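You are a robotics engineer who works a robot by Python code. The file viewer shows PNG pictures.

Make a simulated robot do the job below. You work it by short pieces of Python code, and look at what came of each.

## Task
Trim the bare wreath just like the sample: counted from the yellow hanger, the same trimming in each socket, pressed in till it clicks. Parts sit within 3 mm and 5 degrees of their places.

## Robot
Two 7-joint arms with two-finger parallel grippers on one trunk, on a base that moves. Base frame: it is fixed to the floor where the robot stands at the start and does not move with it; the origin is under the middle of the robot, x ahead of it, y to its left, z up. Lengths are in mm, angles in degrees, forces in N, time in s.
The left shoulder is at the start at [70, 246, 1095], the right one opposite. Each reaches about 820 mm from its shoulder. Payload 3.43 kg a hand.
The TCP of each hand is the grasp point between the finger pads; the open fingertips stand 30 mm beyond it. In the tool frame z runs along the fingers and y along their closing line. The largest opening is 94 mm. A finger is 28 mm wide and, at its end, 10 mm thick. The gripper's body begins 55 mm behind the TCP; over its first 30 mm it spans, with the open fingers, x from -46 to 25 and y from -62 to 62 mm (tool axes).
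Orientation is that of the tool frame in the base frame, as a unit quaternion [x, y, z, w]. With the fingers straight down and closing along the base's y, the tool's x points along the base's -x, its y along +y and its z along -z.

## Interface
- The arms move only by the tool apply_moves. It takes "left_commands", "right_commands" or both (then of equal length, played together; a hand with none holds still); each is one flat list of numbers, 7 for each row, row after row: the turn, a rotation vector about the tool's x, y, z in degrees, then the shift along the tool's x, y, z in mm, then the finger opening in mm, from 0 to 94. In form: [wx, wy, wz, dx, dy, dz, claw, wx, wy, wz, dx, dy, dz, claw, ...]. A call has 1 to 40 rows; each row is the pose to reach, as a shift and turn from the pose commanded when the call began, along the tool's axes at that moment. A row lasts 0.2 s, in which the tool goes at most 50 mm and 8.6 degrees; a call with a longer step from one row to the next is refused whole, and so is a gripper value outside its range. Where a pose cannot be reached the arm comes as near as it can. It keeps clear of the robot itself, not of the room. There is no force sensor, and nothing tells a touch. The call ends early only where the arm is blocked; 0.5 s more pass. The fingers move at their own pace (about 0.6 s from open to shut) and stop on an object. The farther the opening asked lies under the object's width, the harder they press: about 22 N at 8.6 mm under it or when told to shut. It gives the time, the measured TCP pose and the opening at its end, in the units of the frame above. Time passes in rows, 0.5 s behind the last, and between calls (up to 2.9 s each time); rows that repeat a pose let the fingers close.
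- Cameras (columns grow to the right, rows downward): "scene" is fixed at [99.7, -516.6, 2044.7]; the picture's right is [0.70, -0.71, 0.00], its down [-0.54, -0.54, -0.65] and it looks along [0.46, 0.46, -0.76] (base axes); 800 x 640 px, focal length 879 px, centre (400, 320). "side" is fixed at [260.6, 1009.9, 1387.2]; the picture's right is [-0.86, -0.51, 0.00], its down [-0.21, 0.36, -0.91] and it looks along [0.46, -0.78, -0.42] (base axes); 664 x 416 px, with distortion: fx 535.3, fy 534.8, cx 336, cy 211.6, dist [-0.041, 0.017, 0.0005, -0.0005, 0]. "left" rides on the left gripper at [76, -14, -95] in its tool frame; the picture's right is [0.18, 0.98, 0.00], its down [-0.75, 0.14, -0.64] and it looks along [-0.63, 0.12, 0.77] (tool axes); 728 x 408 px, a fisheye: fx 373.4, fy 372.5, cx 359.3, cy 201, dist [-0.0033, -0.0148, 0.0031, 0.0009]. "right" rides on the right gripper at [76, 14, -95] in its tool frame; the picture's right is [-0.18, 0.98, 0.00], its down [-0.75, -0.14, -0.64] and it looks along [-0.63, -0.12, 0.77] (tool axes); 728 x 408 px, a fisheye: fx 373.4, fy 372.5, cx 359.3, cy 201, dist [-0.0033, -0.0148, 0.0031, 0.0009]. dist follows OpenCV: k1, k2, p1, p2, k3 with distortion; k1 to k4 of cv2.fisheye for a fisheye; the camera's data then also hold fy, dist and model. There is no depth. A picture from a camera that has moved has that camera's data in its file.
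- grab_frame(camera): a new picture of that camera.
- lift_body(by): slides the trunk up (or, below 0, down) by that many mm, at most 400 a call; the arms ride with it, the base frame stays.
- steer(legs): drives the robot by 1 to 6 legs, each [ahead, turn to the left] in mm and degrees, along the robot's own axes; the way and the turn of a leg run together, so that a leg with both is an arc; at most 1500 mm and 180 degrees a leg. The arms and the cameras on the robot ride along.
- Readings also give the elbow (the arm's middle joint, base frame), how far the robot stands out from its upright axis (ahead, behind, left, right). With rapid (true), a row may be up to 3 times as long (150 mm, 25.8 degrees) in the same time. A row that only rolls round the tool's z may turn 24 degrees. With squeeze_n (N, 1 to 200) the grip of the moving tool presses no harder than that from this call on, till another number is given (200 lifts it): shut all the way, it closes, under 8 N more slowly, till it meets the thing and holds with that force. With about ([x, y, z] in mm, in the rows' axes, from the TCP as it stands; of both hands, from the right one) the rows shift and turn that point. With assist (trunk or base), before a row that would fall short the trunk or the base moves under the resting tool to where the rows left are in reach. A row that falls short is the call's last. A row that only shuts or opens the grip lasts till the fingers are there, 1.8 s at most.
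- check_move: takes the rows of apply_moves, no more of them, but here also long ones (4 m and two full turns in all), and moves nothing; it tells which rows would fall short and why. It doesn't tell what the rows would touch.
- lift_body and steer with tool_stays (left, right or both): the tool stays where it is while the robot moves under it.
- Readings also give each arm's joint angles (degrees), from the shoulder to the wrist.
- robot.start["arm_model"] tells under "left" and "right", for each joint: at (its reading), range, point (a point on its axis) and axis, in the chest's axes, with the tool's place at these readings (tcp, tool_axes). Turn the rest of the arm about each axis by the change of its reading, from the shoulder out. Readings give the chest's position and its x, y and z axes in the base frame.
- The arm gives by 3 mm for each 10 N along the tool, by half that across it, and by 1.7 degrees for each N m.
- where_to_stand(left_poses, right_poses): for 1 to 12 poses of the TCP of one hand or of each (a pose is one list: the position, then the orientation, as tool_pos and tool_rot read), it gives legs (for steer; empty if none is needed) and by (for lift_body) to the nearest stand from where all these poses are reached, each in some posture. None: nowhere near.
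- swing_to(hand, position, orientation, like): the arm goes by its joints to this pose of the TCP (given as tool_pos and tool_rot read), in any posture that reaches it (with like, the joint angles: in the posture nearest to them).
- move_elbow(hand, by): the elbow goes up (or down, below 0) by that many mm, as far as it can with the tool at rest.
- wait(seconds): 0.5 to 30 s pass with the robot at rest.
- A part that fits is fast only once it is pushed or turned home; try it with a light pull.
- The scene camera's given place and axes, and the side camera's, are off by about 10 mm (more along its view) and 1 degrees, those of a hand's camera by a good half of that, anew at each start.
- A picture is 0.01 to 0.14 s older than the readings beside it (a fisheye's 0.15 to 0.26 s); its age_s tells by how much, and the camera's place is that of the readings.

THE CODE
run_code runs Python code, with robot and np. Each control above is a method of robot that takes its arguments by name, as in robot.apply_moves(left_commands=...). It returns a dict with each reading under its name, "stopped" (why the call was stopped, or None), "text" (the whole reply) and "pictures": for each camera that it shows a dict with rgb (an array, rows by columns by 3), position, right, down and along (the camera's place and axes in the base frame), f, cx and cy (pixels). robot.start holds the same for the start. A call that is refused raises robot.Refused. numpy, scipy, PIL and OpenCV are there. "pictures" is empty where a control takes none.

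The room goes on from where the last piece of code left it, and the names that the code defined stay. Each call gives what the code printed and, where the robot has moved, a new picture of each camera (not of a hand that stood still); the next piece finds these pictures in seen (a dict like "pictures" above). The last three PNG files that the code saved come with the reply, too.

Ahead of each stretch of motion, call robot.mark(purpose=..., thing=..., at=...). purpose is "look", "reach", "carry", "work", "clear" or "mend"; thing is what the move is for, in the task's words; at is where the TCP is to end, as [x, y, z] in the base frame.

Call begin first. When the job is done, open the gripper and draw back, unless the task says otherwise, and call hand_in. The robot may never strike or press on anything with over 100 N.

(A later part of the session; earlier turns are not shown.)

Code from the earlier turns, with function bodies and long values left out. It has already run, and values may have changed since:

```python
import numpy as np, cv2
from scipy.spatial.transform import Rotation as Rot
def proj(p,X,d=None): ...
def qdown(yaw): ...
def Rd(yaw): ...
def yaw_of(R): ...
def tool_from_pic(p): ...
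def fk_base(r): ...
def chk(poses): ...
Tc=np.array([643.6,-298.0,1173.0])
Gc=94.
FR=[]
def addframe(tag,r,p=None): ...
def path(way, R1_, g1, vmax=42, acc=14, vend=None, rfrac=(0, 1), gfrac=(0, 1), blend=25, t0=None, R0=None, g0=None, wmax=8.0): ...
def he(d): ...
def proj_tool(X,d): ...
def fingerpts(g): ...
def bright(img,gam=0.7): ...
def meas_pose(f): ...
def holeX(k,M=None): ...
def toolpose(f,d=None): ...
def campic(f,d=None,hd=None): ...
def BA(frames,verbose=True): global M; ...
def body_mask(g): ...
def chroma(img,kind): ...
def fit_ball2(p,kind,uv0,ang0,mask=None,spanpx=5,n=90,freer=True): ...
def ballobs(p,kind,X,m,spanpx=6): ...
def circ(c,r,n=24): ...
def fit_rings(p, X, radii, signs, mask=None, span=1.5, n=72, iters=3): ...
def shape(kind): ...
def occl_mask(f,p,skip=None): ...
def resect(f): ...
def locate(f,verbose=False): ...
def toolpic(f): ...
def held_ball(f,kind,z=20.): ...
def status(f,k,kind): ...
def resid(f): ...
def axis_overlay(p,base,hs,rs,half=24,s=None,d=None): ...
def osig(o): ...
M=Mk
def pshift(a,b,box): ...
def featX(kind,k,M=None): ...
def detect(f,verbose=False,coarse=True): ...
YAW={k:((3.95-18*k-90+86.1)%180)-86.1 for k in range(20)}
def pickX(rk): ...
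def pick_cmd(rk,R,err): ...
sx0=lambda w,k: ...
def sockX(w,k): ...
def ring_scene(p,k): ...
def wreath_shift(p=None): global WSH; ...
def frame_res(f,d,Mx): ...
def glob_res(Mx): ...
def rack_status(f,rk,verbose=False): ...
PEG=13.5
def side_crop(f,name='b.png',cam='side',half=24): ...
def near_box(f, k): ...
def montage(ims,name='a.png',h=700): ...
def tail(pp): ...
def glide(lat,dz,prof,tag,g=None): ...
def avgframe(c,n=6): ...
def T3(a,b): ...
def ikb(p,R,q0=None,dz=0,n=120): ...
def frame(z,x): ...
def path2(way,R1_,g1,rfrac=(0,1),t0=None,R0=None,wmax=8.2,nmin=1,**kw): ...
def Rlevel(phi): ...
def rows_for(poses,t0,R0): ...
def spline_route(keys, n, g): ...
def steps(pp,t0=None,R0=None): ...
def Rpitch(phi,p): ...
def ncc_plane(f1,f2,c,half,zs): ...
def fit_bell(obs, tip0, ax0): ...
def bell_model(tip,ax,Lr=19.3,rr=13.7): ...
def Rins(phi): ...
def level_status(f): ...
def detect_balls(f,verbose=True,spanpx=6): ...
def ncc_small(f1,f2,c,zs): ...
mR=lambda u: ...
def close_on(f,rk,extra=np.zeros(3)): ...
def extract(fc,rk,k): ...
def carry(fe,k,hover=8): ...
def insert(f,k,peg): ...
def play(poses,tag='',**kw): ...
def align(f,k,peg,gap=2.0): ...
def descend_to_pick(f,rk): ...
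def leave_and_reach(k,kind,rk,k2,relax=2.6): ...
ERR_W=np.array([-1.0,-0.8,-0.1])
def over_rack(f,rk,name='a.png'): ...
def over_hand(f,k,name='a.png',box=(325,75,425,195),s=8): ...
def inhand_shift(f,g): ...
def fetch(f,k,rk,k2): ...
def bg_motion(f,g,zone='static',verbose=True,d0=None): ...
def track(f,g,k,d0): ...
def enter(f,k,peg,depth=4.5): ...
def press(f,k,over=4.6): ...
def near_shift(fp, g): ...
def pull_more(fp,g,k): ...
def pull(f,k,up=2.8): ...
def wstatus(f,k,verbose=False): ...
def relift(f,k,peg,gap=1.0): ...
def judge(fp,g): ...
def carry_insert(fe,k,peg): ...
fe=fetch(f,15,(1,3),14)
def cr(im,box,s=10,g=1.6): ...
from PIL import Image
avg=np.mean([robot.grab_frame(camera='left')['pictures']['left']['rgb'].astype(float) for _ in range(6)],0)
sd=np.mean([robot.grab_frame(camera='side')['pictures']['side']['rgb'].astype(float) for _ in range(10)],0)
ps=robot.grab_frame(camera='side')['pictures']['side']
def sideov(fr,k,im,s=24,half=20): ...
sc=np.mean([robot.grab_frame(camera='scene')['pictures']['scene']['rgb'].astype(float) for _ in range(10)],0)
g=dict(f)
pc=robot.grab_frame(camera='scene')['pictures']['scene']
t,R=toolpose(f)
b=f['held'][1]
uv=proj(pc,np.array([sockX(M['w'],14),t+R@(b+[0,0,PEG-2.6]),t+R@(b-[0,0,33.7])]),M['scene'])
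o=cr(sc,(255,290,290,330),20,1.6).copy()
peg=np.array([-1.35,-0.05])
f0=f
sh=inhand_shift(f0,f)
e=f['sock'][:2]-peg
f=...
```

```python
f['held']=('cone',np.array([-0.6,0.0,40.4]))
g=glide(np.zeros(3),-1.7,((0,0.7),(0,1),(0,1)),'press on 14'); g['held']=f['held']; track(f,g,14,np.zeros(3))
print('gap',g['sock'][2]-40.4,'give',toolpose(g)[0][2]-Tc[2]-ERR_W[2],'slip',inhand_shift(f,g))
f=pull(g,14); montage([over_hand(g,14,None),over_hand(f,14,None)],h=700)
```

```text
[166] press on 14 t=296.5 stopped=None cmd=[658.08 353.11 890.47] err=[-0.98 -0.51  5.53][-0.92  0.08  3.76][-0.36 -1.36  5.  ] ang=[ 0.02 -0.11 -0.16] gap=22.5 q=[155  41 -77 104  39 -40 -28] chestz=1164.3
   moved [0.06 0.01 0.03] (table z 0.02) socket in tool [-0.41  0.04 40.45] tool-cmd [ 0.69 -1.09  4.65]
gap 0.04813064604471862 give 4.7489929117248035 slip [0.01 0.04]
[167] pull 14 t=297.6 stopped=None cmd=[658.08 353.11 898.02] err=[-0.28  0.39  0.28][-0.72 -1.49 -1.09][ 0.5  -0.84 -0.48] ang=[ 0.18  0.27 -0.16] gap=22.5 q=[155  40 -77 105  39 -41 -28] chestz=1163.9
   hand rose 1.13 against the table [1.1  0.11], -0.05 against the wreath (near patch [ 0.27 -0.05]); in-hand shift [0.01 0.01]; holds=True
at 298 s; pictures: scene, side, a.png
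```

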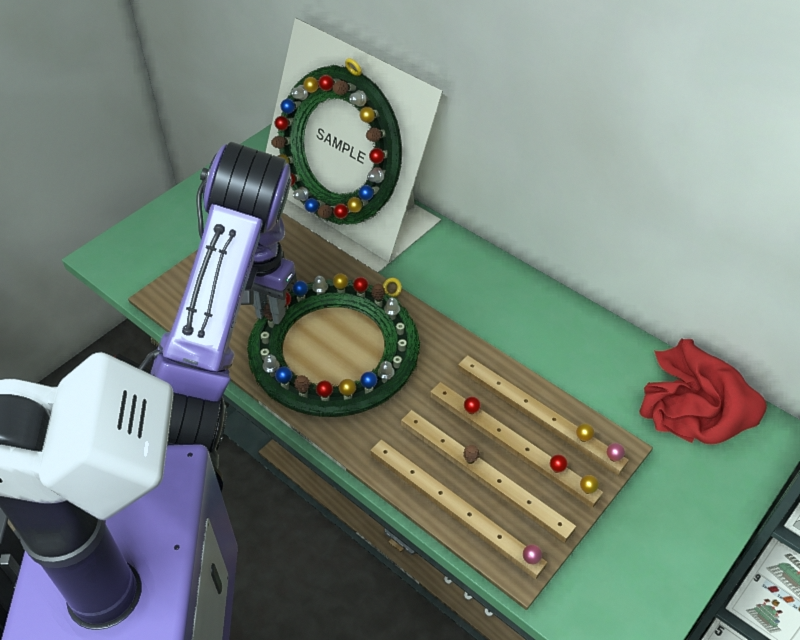

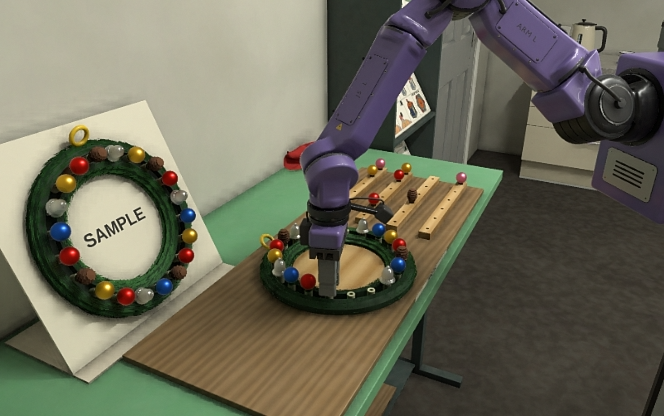

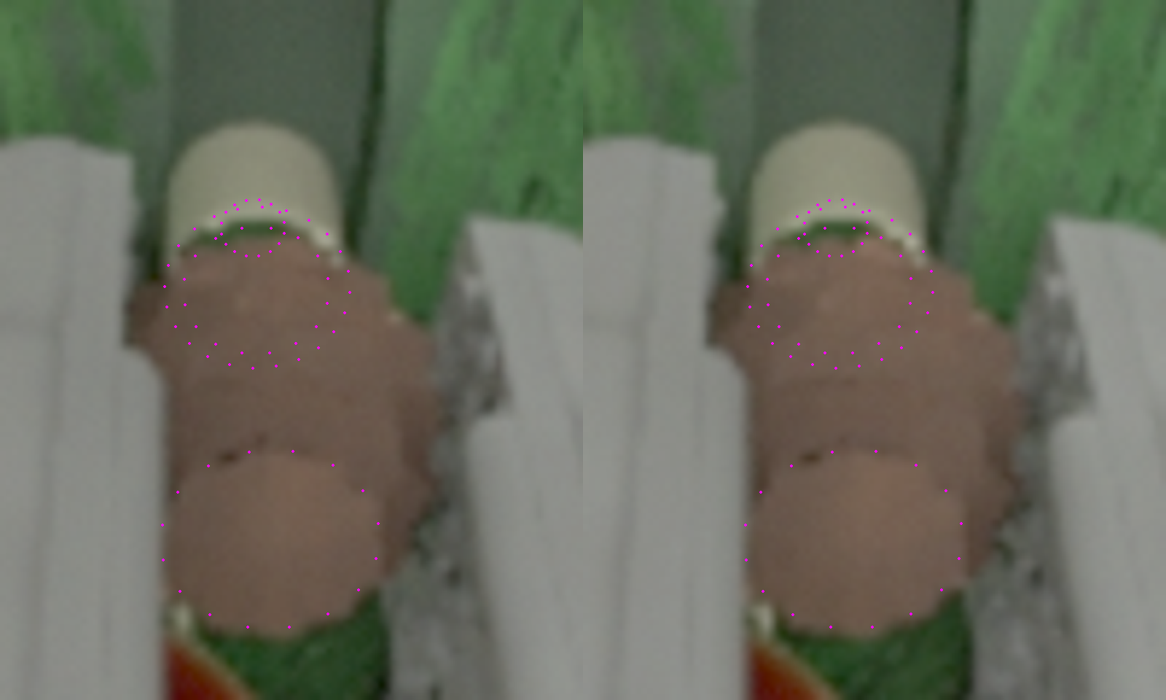

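```python
fe=fetch(f,14,(2,5),13)
```

```text
[168] open t=298.3 stopped=None cmd=[658.08 353.11 895.59] err=[-0.28 -0.51  1.81][-0.15 -0.25 -0.15][ 0.76 -0.55  1.21] ang=[-0.09 -0.13 -0.16] gap=42.6 q=[156  40 -77 105  39 -40 -28] chestz=1164.1
[169] over rack (2, 5) t=303.0 stopped=None cmd=[ 779.34 -249.23  899.21] err=[ 0.86 -1.87  0.99][ 0.52 -2.35 -2.31][ 0.81 -1.05 -0.39] ang=[ 0.04 -0.11  0.04] gap=42.6 q=[111 -10 -30  62  56 -69  79] chestz=1164.1
   wreath shift [0.55 0.41 0.9 ] n 3 rms 0.01
   n=10 rms=0.05 sg=[0.11 0.12 0.24] base in tool [ 0.14  1.8  52.48] tool-cmd [ 0.18 -1.61 -0.22] tilt [ 0.09 -0.15 -0.02]
[170] at (2, 5) t=304.8 stopped=None cmd=[ 778.59 -248.5   883.22] err=[-0.69 -1.2  -0.02][-0.96 -1.04 -0.41][-0.56 -0.27 -0.49] ang=[ 0.04 -0.11  0.04] gap=42.6 q=[109 -11 -31  62  58 -68  77] chestz=1164.4
   n=11 rms=0.05 sg=[0.08 0.1  0.21] base in tool [-0.44 -0.77 36.25] tool-cmd [-1.17 -0.7  -0.46] tilt [ 0.06 -0.2  -0.02]
[171] closed (2, 5) t=306.3 stopped=None cmd=[ 779.03 -249.02  883.42] err=[-0.83 -0.88 -0.22][-1.14 -0.6  -0.87][-0.05 -1.46  0.75] ang=[ 0.04 -0.11  0.04] gap=26.2 q=[109 -11 -31  61  58 -68  78] chestz=1164.4
   n=8 rms=0.05 sg=[0.1  0.15 0.33] base in tool [-0.48  0.42 36.68] tool-cmd [-0.8  -1.14 -0.23] tilt [ 0.09 -0.09  0.  ]
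[172] out of (2, 5) t=307.7 stopped=None cmd=[ 779.03 -249.02  907.42] err=[-0.13 -0.58  0.98][-1.51 -1.32  0.33][-0.56 -0.42  0.94] ang=[ 0.04 -0.11  0.04] gap=26.2 q=[112 -11 -31  63  58 -70  78] chestz=1164.4
   in-hand shift [-0.01 -0.27]
   ball in hand [-1.11  0.4  18.58] [-1.35  0.46 18.96] 0.89
   base in hand [-0.48  0.21 36.68]
at 308 s; pictures: scene, left, side, a.png
```

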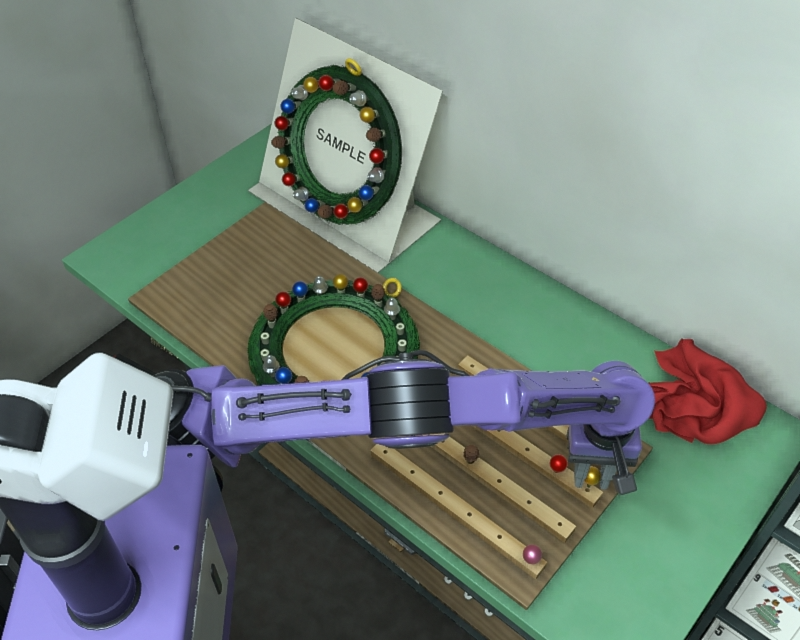

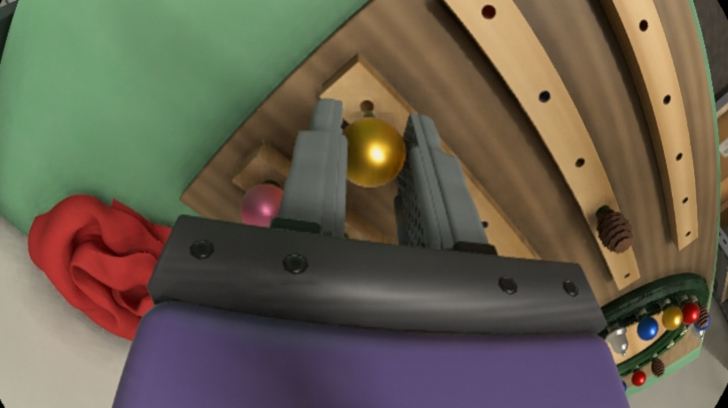

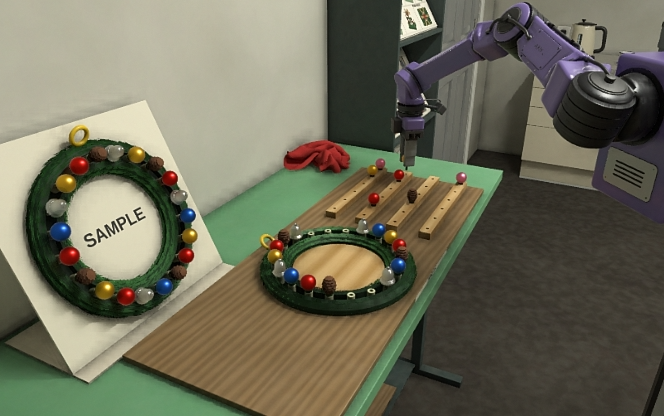

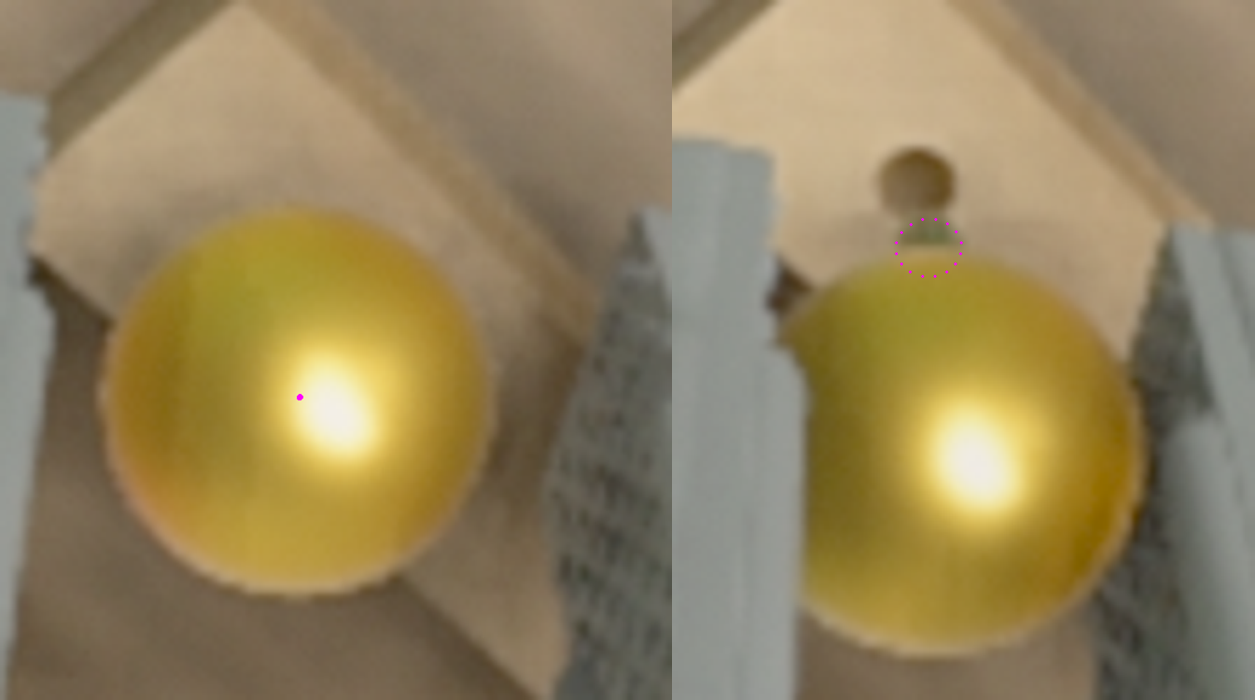

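```python
f=carry_insert(fe,13,(-0.6,0.15))
```

```text
[173] over 13 t=312.7 stopped=None cmd=[626.5  332.69 912.95] err=[-0.6  -1.89 -0.15][-1.86 -1.7  -1.08][ 0.64 -1.79  1.18] ang=[ 0.04 -0.11  0.04] gap=26.2 q=[154  33 -79 114  47 -40 -18] chestz=1166.5
   n=5 [('s', 2), ('s', 3), ('s', 12), ('s', 13), ('p', 19)] rms=0.07 sg=[0.1  0.16 0.34] socket in tool [-1.27  0.73 58.23] tool-cmd [-1.24 -1.76 -0.05] ball [-1.28  0.4  18.58]
   in-hand shift [-2.33 -0.98] elbow [532.6, 146.3, 1364.2]
[174] aligned 13 t=313.8 stopped=None cmd=[626.5  333.04 906.92] err=[-1.3  -0.84  0.68][-1.26 -0.54  1.23][ 0.32 -0.76  2.34] ang=[ 0.04 -0.11  0.04] gap=26.2 q=[154  34 -79 114  47 -39 -18] chestz=1166.5
   n=3 [('s', 2), ('s', 12), ('p', 19)] rms=0.07 sg=[0.1  0.19 0.5 ] socket in tool [-0.93 -0.13 52.68] tool-cmd [-1.62 -1.2   0.42] ball [-1.28  0.27 18.58]
   offset before entering [-0.33 -0.28]
[175] enter 13 t=315.3 stopped=None cmd=[626.88 333.04 900.24] err=[-0.08 -1.64 -0.74][-0.79 -1.16 -1.59][ 0.51 -1.26  0.89] ang=[ 0.04 -0.11  0.04] gap=26.2 q=[154  35 -78 114  47 -38 -19] chestz=1166.5
   moved [ 1.01 -0.06 -7.8 ] (table z -8.00) socket in tool [-0.23  0.48 44.78] tool-cmd [-0.99 -1.26 -0.79] ball [-1.22  0.26 18.58]
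   lag -0.9 in-hand shift [-0.01 -0.02]
[176] press 13 t=316.6 stopped=None cmd=[626.66 333.06 886.85] err=[-0.76  0.54  3.45][-0.86 -1.49  3.91][-1.21 -0.15  3.84] ang=[ 0.26 -0.39  0.04] gap=26.2 q=[154  37 -77 113  47 -36 -20] chestz=1165.3
   moved [-0.73 -0.03 -9.09] (table z -9.10) socket in tool [-0.68  0.11 35.69] tool-cmd [-1.5  -1.31  3.51] ball [-1.12  0.17 18.58]
   collar gap -0.99 give 3.61 in-hand shift [-0.    0.07]
[177] pull 13 t=317.8 stopped=None cmd=[626.66 333.06 893.26] err=[-0.26 -0.96 -1.76][-1.81 -1.43 -1.07][-0.97 -0.28 -1.58] ang=[ 0.15 -0.07 -0.07] gap=26.2 q=[154  37 -77 114  47 -36 -20] chestz=1165.2
   hand rose 0.67 against the table [0.23 0.  ], 0.15 against the wreath (near patch [ 0.08 -0.08]); in-hand shift [ 0.04 -0.05]; holds=True
at 318 s; pictures: scene, left, side, a.png
```

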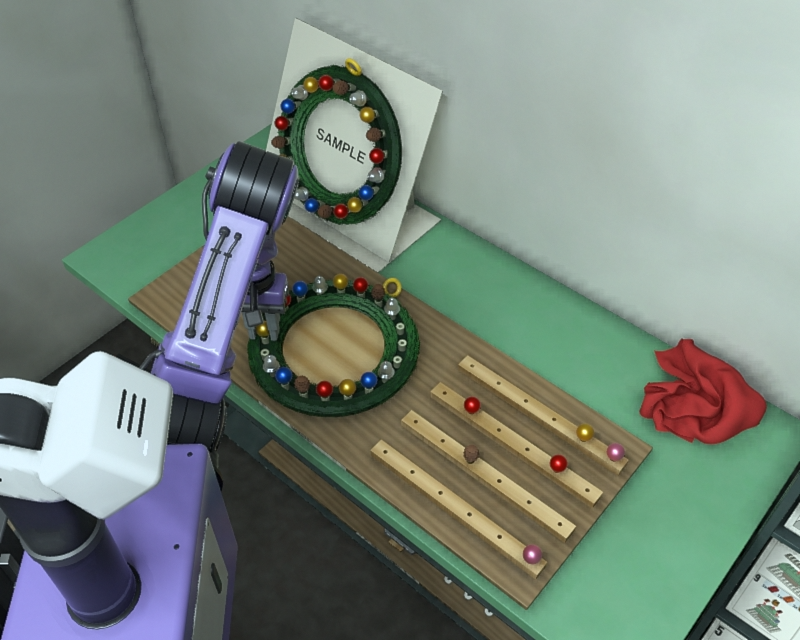

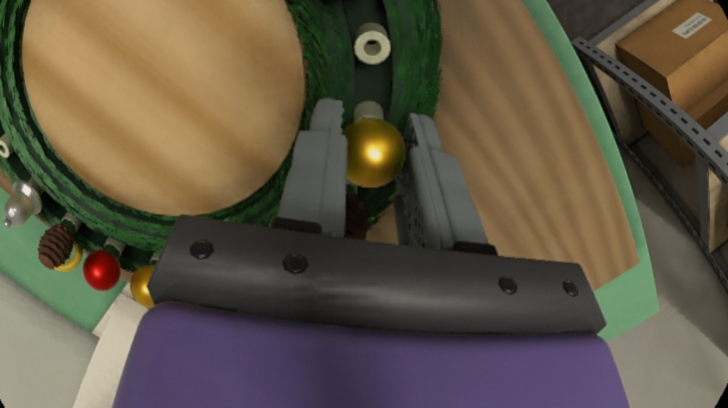

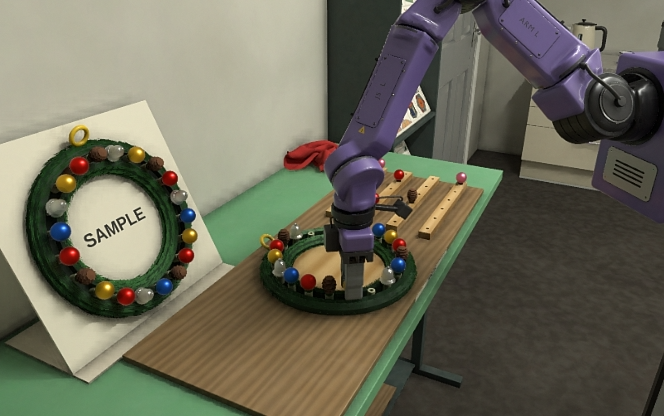

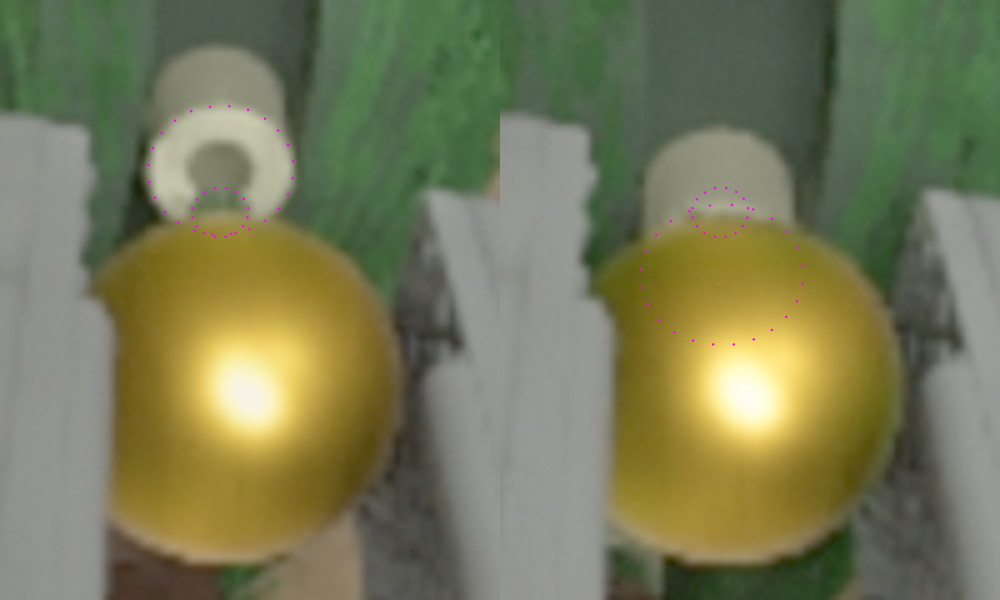

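```python
fe=fetch(f,13,(2,1),12)
```

```text
[178] open t=318.5 stopped=None cmd=[626.66 333.06 891.29] err=[-1.26 -0.96 -0.99][-1.79 -0.43 -1.21][-0.83 -0.32 -0.67] ang=[ 0.04 -0.11 -0.07] gap=42.3 q=[154  37 -77 113  47 -36 -20] chestz=1165.3
[179] over rack (2, 1) t=322.2 stopped=None cmd=[764.42 -25.94 899.21] err=[ 0.38 -0.16 -2.31][-0.92 -1.31 -2.58][ 0.9  -0.16 -1.29] ang=[-0.04 -0.16 -0.05] gap=42.3 q=[124  -2 -39  98  63 -53  54] chestz=1163.7
   wreath shift: too few sockets seen
   n=7 rms=0.07 sg=[0.09 0.11 0.12] base in tool [-0.28  1.55 51.91] tool-cmd [ 0.1  -1.26 -0.79] tilt [-0.06 -0.12  0.03]
[180] at (2, 1) t=323.5 stopped=None cmd=[763.75 -25.33 883.56] err=[-0.75 -0.97 -0.56][-2.26 -1.05 -0.41][-0.94  0.36 -1.17] ang=[-0.04 -0.16 -0.05] gap=42.3 q=[123  -1 -38  98  63 -51  53] chestz=1163.7
   n=7 rms=0.08 sg=[0.07 0.08 0.1 ] base in tool [-0.14 -1.41 36.28] tool-cmd [-1.61 -0.22 -0.78] tilt [-0.05 -0.09  0.03]
[181] closed (2, 1) t=324.6 stopped=None cmd=[764.56 -25.83 883.74] err=[-1.26 -0.87 -0.94][-2.79 -0.31 -1.92][-0.85  0.1  -1.34] ang=[0.1  0.06 0.05] gap=26.5 q=[123  -1 -38  98  63 -51  53] chestz=1163.7
   n=7 rms=0.11 sg=[0.07 0.08 0.09] base in tool [-0.45 -0.97 35.63] tool-cmd [-2.14 -0.27 -1.6 ] tilt [0.05 0.06 0.06]
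[182] out of (2, 1) t=326.0 stopped=None cmd=[764.56 -25.83 907.74] err=[-0.96 -0.37  1.46][-0.44 -1.45 -0.52][ 0.26 -0.52  0.23] ang=[ 0.    0.   -0.05] gap=26.5 q=[126  -2 -39  99  62 -54  55] chestz=1163.7
   in-hand shift [-0.07  0.01]
   ball in hand [-0.48  0.28 17.53] [-0.69  0.33 17.86] 0.85
   base in hand [-0.45 -0.35 35.63]
at 326 s; pictures: scene, left, side, a.png
```

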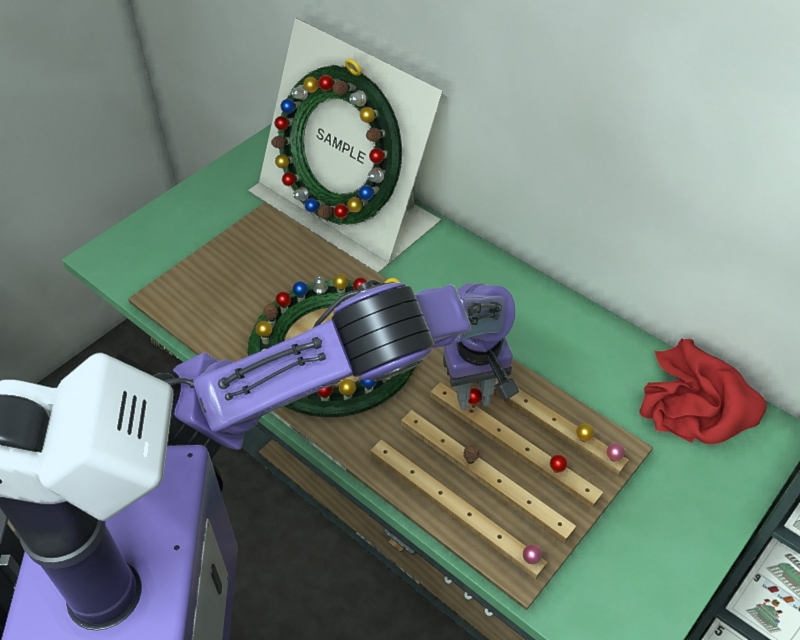

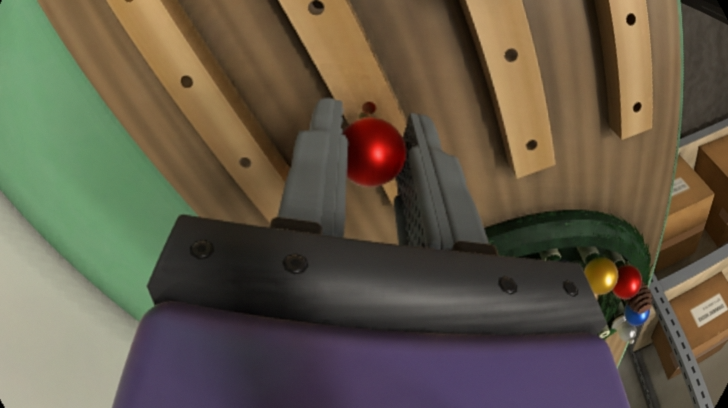

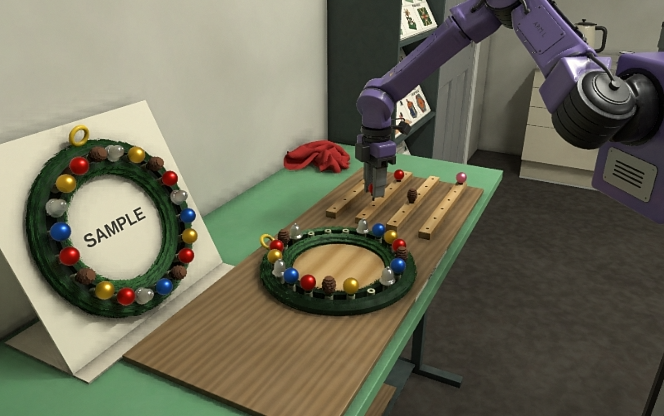

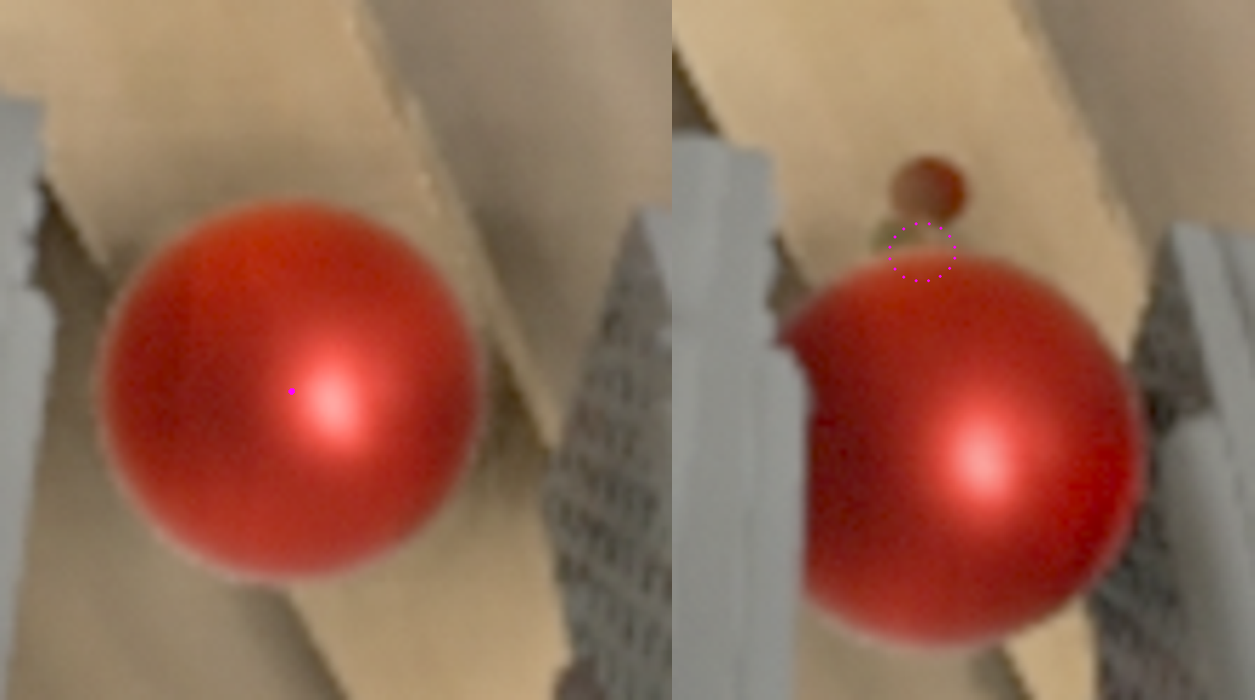

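```python
def avgp(c,n=8):
    ps_=[robot.grab_frame(camera=c)['pictures'][c] for _ in range(n)]; p=dict(ps_[0]); p['rgb']=np.mean([q['rgb'].astype(float) for q in ps_],0); return p
def ov(im,box,s,pts,g=1.6):
    o=cr(im,box,s,g).copy()
    for q in pts: cv2.circle(o,tuple(int(v) for v in np.round((q-np.array(box[:2])+0.5)*s-0.5)),2,(255,0,255),-1)
    return o
def sph(c,r,n=24):
    cam=np.array([76,-14,-95.]); v=c-cam; v/=np.linalg.norm(v); a=np.cross(v,[0,1,0]); a/=np.linalg.norm(a); b_=np.cross(v,a)
    return np.array([c+r*(np.cos(t)*a+np.sin(t)*b_) for t in np.linspace(0,2*np.pi,n,endpoint=False)])
pl=avgp('left'); box=(350,95,390,130); z=fe['held'][1][2]+PEG-2.6
Image.fromarray(np.hstack([ov(pl['rgb'],box,18,[]),ov(pl['rgb'],box,18,proj_tool(sph(np.array([-0.45,-1.6,z]),2.6),M['he']))])).save('b.png')
ps=avgp('side'); t,R=toolpose(FR[181]); t=t+[0,0,24]
uv=proj(ps,np.array([holeX((2,1)),t+R@[-0.45,0.28,z],t+R@[-0.45,-1.6,z],t+R@fe['ball']]),M['side']); c=np.round(uv[0]).astype(int)
Image.fromarray(ov(ps['rgb'],(c[0]-18,c[1]-30,c[0]+18,c[1]+6),22,uv,1.3)).save('c.png')
```

```text
at 326 s; pictures: b.png, c.png
```

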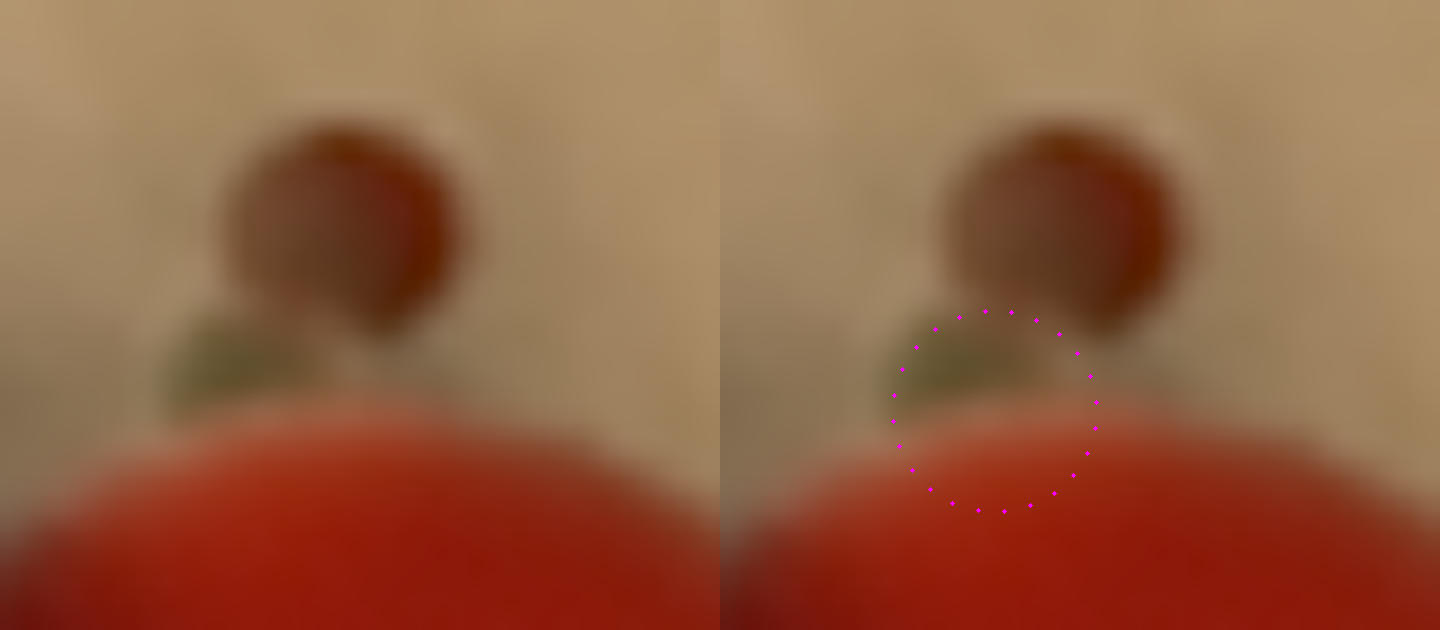

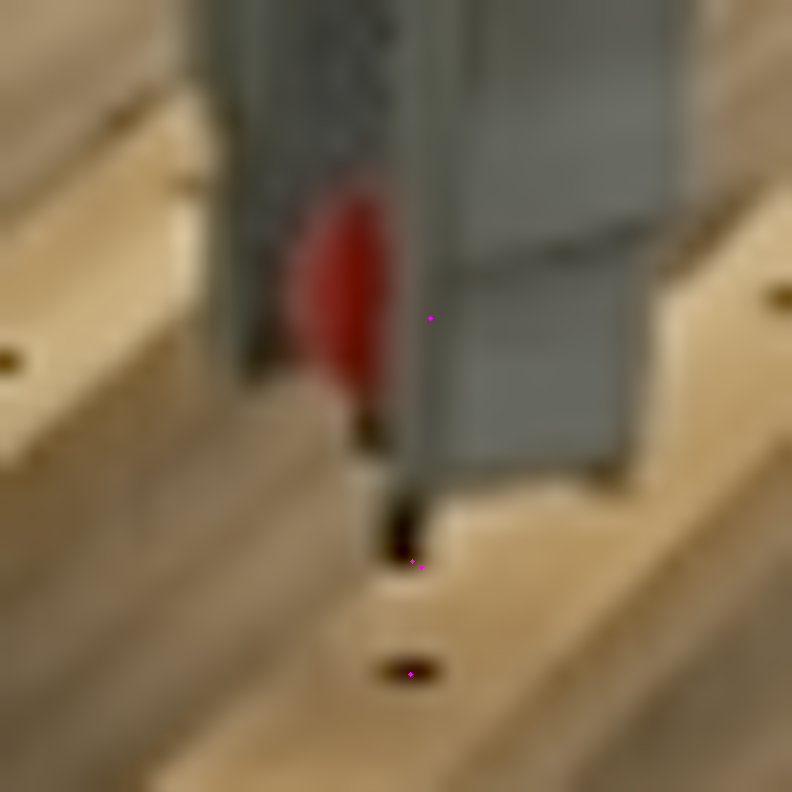

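```python
def carry_t(fe,k,c,tip,hover=8):
    kind=fe['held'][0]; a=(tip-c)/np.linalg.norm(tip-c); base=c+18.1*a
    v=np.cross(a,[0,0,1]); R=Rd(YAW[k])@Rot.from_rotvec(v/np.linalg.norm(v)*np.arcsin(np.linalg.norm(v))).as_matrix(); print('peg in base frame',R@a)
    seat=sockX(M['w'],k)-R@base-ERR_W; tgt=seat+[0,0,PEG+hover]; zt=M['w'][2]+37+base[2]+PEG+16
    pp=tail(path([np.r_[Tc[:2],zt],np.r_[tgt[:2],zt],tgt],R,Gc,blend=20,rfrac=(0.15,0.8),vmax=38,acc=12))
    f=play(pp,f'over {k}'); f['held']=(kind,base.copy()); wstatus(f,k); print('   in-hand shift',inhand_shift(fe,f)); return f
cb=np.array([-0.48,0.28,17.53]); tipb=np.array([-0.3,-1.85,17.53+28.9])
axis=lambda z:(cb+(tipb-cb)*(z-cb[2])/(tipb[2]-cb[2]))[:2]
f=carry_t(fe,12,cb,tipb); print('offset',f['sock'][:2]-axis(f['sock'][2]))
pl=avgp('left',5); box=(345,85,395,130)
pts=np.r_[proj_tool(sph(tipb,2.6),M['he']),proj(campic(f),circ(sockX(M['w'],12),7.1))]
Image.fromarray(np.hstack([ov(pl['rgb'],box,14,[]),ov(pl['rgb'],box,14,pts)])).save('b.png')
```

```text
peg in base frame [ 0.  0. -1.]
[183] over 12 t=329.7 stopped=None cmd=[603.51 303.21 911.83] err=[-1.21 -0.11  0.37][-1.56 -0.88 -1.28][-1.13  0.85  0.84] ang=[-0.17  0.15  0.01] gap=26.5 q=[147  27 -75 121  51 -38  -1] chestz=1166.5
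   n=3 [('s', 12), ('p', 19), ('p', 18)] rms=0.05 sg=[0.11 0.26 0.46] socket in tool [ 0.86 -3.18 56.52] tool-cmd [-0.79  0.54 -0.56] ball [-0.52  0.23 17.48]
   in-hand shift [-0.3   0.44]
offset [ 1.1  -0.59]
at 330 s; pictures: scene, left, side, b.png
```

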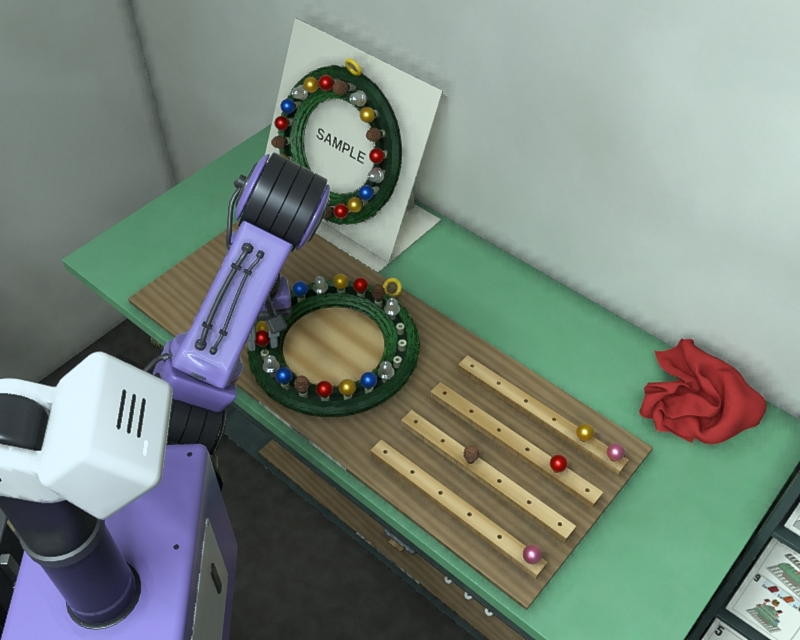

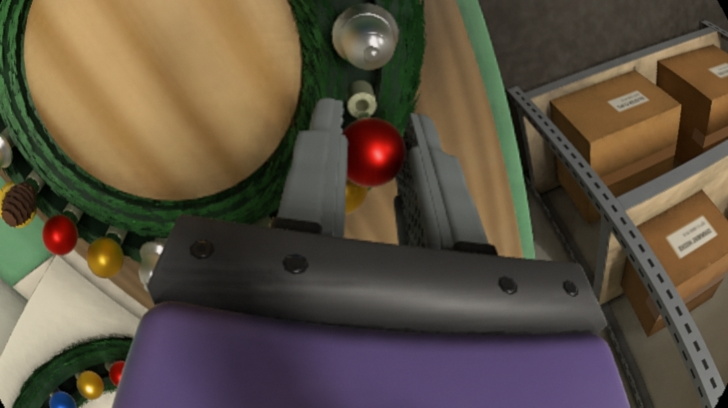

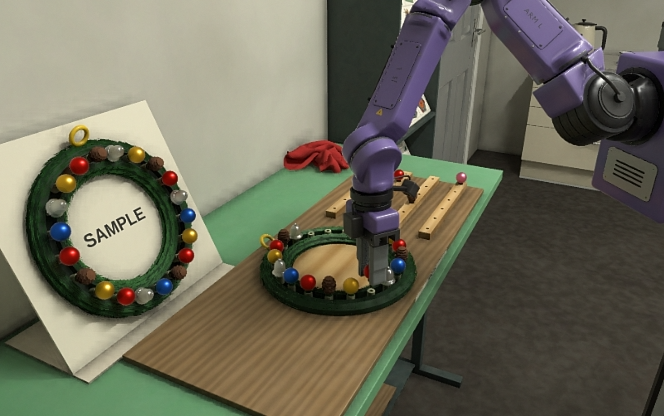

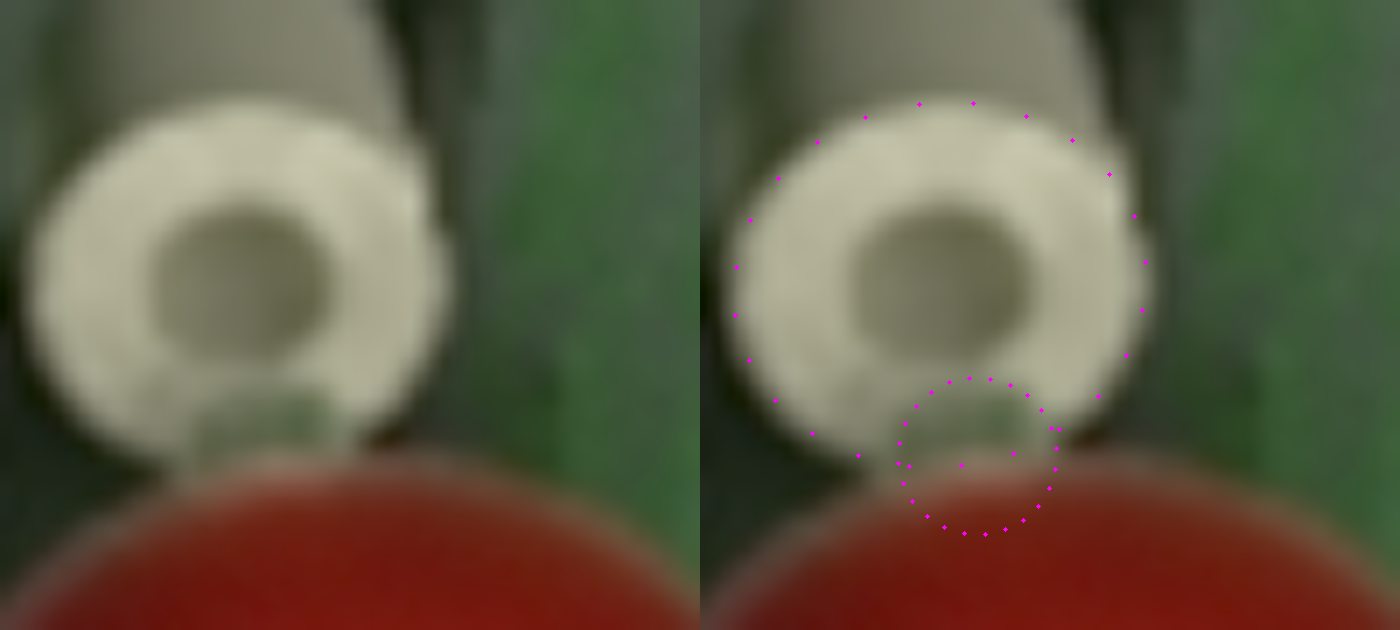

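```python
def align(f,k,peg,gap=2.0):
    t,R=toolpose(f); b=f['held'][1]; d0=R@(f['sock']-[peg[0],peg[1],b[2]+PEG+gap]); d=d0+0.4*np.clip((t-Tc)-ERR_W,-1.5,1.5)
    g=glide(d,d[2],((0.85,0.55),(1,0.95),(1,0.99),(1,1),(1,1)),f'aligned {k}'); g['held']=f['held']; return track(f,g,k,d0)
tipb=np.array([-0.5,-2.2,46.4]); zb=f['held'][1][2]
f=align(f,12,axis(zb+PEG+2)); e=f['sock'][:2]-axis(f['sock'][2]); print('offset',e)
if np.linalg.norm(e)<1.3:
    f=enter(f,12,axis(zb+PEG-4.5))
    if abs(f['lag'])<2 and np.abs(f['slip']).max()<1.2:
        f['held']=('red',np.r_[axis(f['sock'][2]),zb]); f=press(f,12)
        if f['gap']<1.2: f=pull(f,12)
montage([over_hand(f,12,None)],h=700)
```

```text
[184] aligned 12 t=330.8 stopped=None cmd=[603.03 302.51 906.17] err=[0.37 0.09 0.13][-0.77 -1.49 -1.49][-0.68 -0.52  1.59] ang=[-0.17  0.15  0.01] gap=26.5 q=[147  28 -74 121  51 -37  -1] chestz=1166.5
   moved [-0.5  -2.52 -5.16] (table z -5.33) socket in tool [-1.57 -1.95 51.36] tool-cmd [-0.81 -1.29 -0.15] ball [-0.5   0.19 17.48]
offset [-1.07  0.67]
[185] enter 12 t=332.1 stopped=None cmd=[603.08 303.58 899.39] err=[-0.48 -0.08  0.91][ 0.08 -0.79 -1.36][-0.61  0.17  1.57] ang=[-0.17  0.15  0.01] gap=26.5 q=[147  29 -74 121  51 -36  -2] chestz=1166.5
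   moved [ 0.05  1.05 -7.18] (table z -7.20) socket in tool [-0.71 -1.92 44.15] tool-cmd [-0.82 -1.3  -0.56] ball [-0.56  0.15 17.48]
   lag -0.43 in-hand shift [-0.03  0.04]
[186] press 12 t=333.4 stopped=None cmd=[603.11 303.71 885.77] err=[ 0.09 -0.71  5.13][-0.24 -0.86  3.13][-0.55 -0.38  5.57] ang=[0.04 0.01 0.  ] gap=26.5 q=[147  31 -73 120  51 -34  -3] chestz=1166.1
   moved [ 0.17  0.23 -8.91] (table z -8.85) socket in tool [-0.33 -1.14 35.3 ] tool-cmd [-0.67 -1.2   4.19] ball [-0.67  0.04 17.48]
   collar gap -0.28 give 4.29 in-hand shift [-0.07  0.06]
[187] pull 12 t=334.7 stopped=None cmd=[603.11 303.71 892.85] err=[-0.31 -1.61 -0.85][-0.63 -1.42 -3.15][ 0.08 -2.21 -1.03] ang=[-0.22  0.   -0.15] gap=26.5 q=[147  30 -73 121  51 -35  -2] chestz=1165.2
   hand rose 0.70 against the table [ 0.07 -0.57], -0.01 against the wreath (near patch [-0.44 -0.69]); in-hand shift [-0.02 -0.03]; holds=False
at 335 s; pictures: scene, left, side, a.png
```

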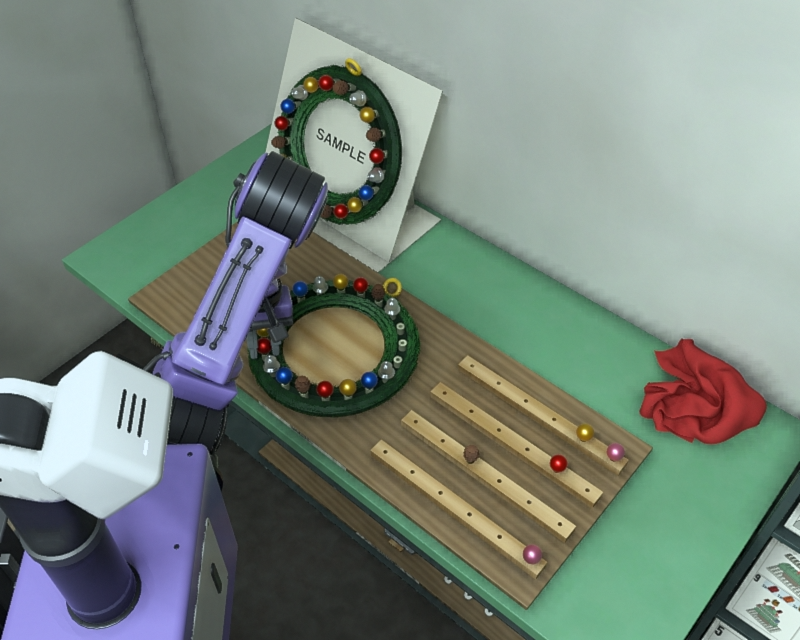

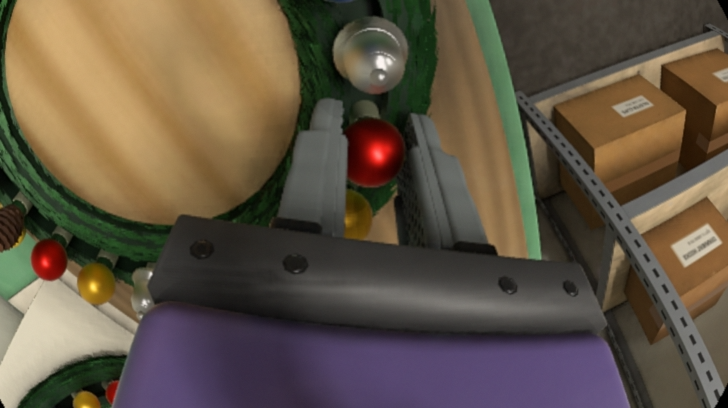

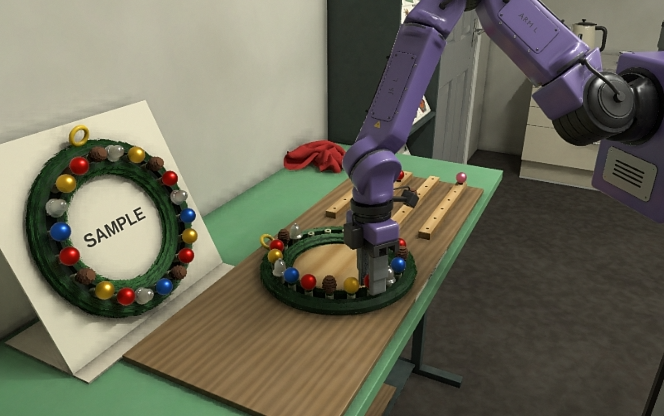

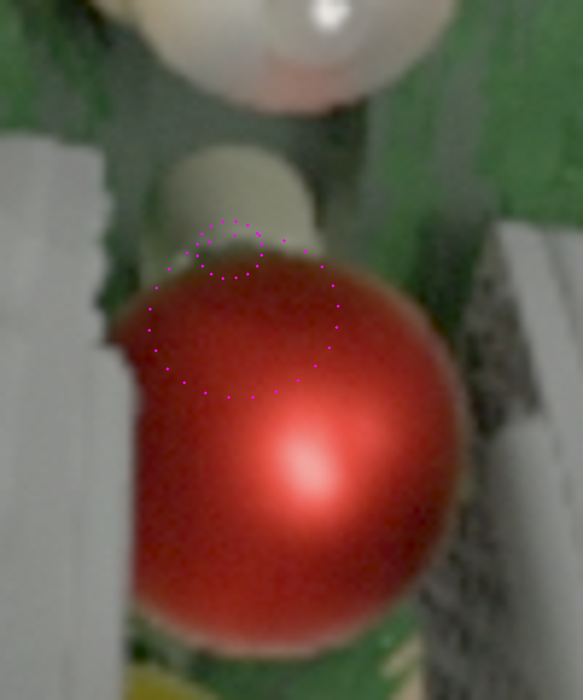

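```python
fp=FR[186]
for nm,box in dict(socket=(345,92,386,118),bell=(335,18,408,92),left=(300,20,332,95),right=(408,10,435,105),ball=(352,125,400,180)).items():
    print(nm,pshift(fp['p']['rgb'],f['p']['rgb'],box))
print(bg_motion(fp,f,'wreath',True),bg_motion(fp,f,'static',True))
box=(325,10,425,140)
Image.fromarray(np.hstack([cr(fp['p']['rgb'],box,7),cr(f['p']['rgb'],box,7)])).save('b.png')
```

```text
socket [-0.2  -0.45]
bell [-0.47 -0.69]
left [-0.01  0.09]
right [ 0.03 -0.38]
ball [-0.02 -0.01]
   hand against wreath [ 0.03  0.33 -0.01 -0.32  0.01 -0.19] px 1586
   hand against static [ 0.07 -0.57  0.7  -0.18  0.07 -0.01] px 11173
[ 0.03  0.33 -0.01 -0.32  0.01 -0.19] [ 0.07 -0.57  0.7  -0.18  0.07 -0.01]
at 335 s; pictures: b.png
```

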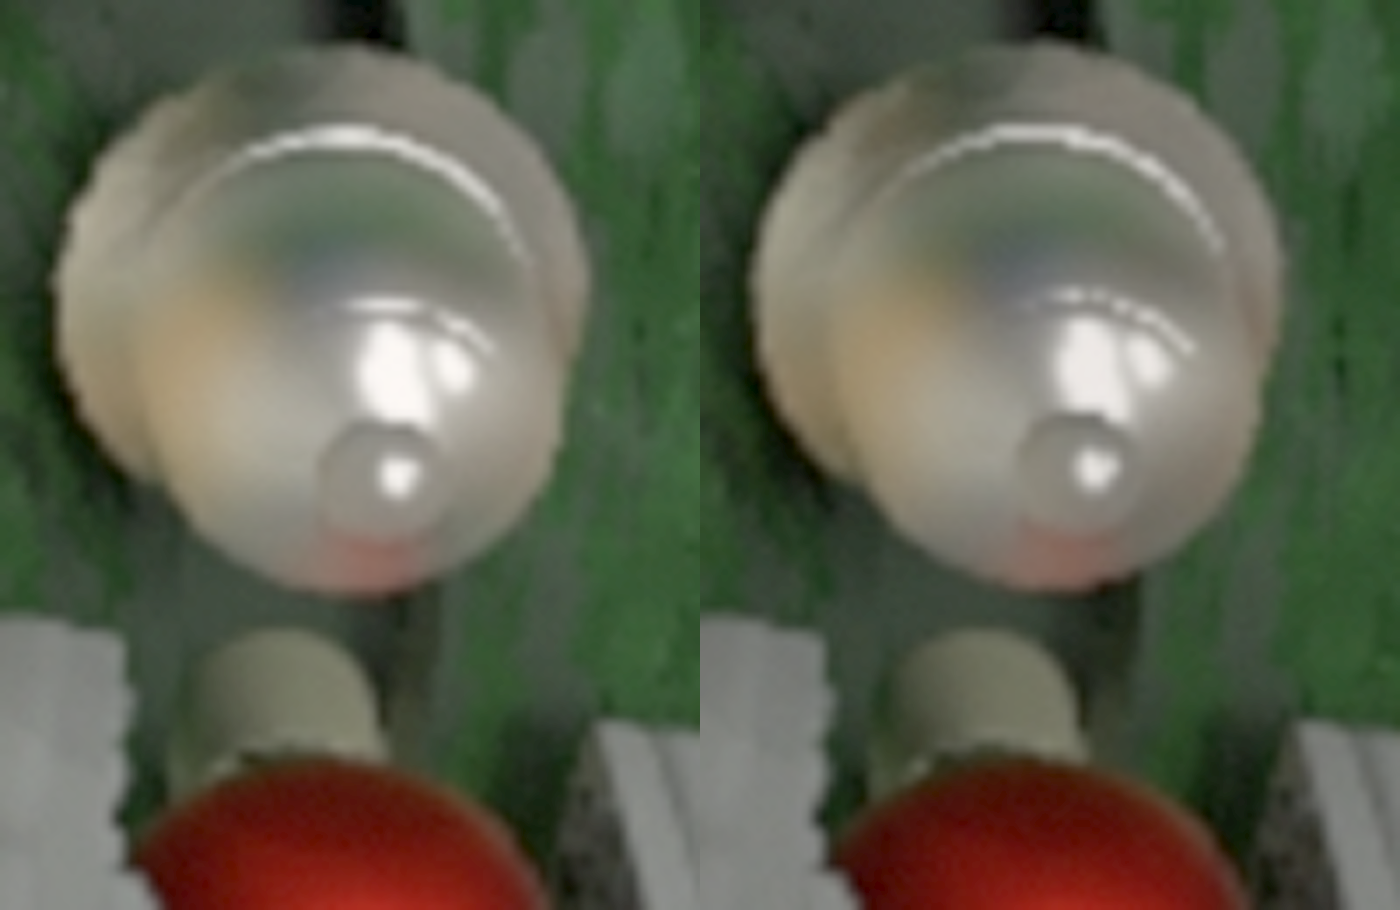

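```python
f1=f
h=glide(np.zeros(3),1.3,((0,1),(0,1),(0,1)),'pull more 12'); h['held']=f['held']; f=judge(fp,h)
for nm,box in dict(socket=(345,92,386,118),bell=(335,18,408,92),left=(300,20,332,95),right=(408,10,435,105),ball=(352,125,400,180)).items():
    print(nm,pshift(fp['p']['rgb'],f['p']['rgb'],box),pshift(f1['p']['rgb'],f['p']['rgb'],box))
box=(335,70,415,140)
Image.fromarray(np.hstack([cr(q['p']['rgb'],box,6) for q in (fp,f1,f)])).save('b.png')
```

```text
[188] pull more 12 t=335.4 stopped=None cmd=[603.11 303.71 894.15] err=[-0.21  0.49 -1.65][ 1.21 -1.13 -2.9 ][-0.77 -1.5  -1.6 ] ang=[-0.12  0.06 -0.15] gap=26.5 q=[147  30 -73 121  51 -35  -2] chestz=1165.2
   hand rose 1.30 against the table [ 0.31 -0.31], 0.16 against the wreath (near patch [-0.39 -0.61]); in-hand shift [-0.04  0.01]; holds=False
socket [-0.17 -0.46] [0.02 0.02]
bell [-0.45 -0.63] [0.02 0.07]
left [-0.03 -0.17] [ 0.16 -0.05]
right [ 0.04 -0.22] [0.09 0.38]
ball [-0.04  0.01] [-0.01  0.03]
at 335 s; pictures: scene, side, b.png
```

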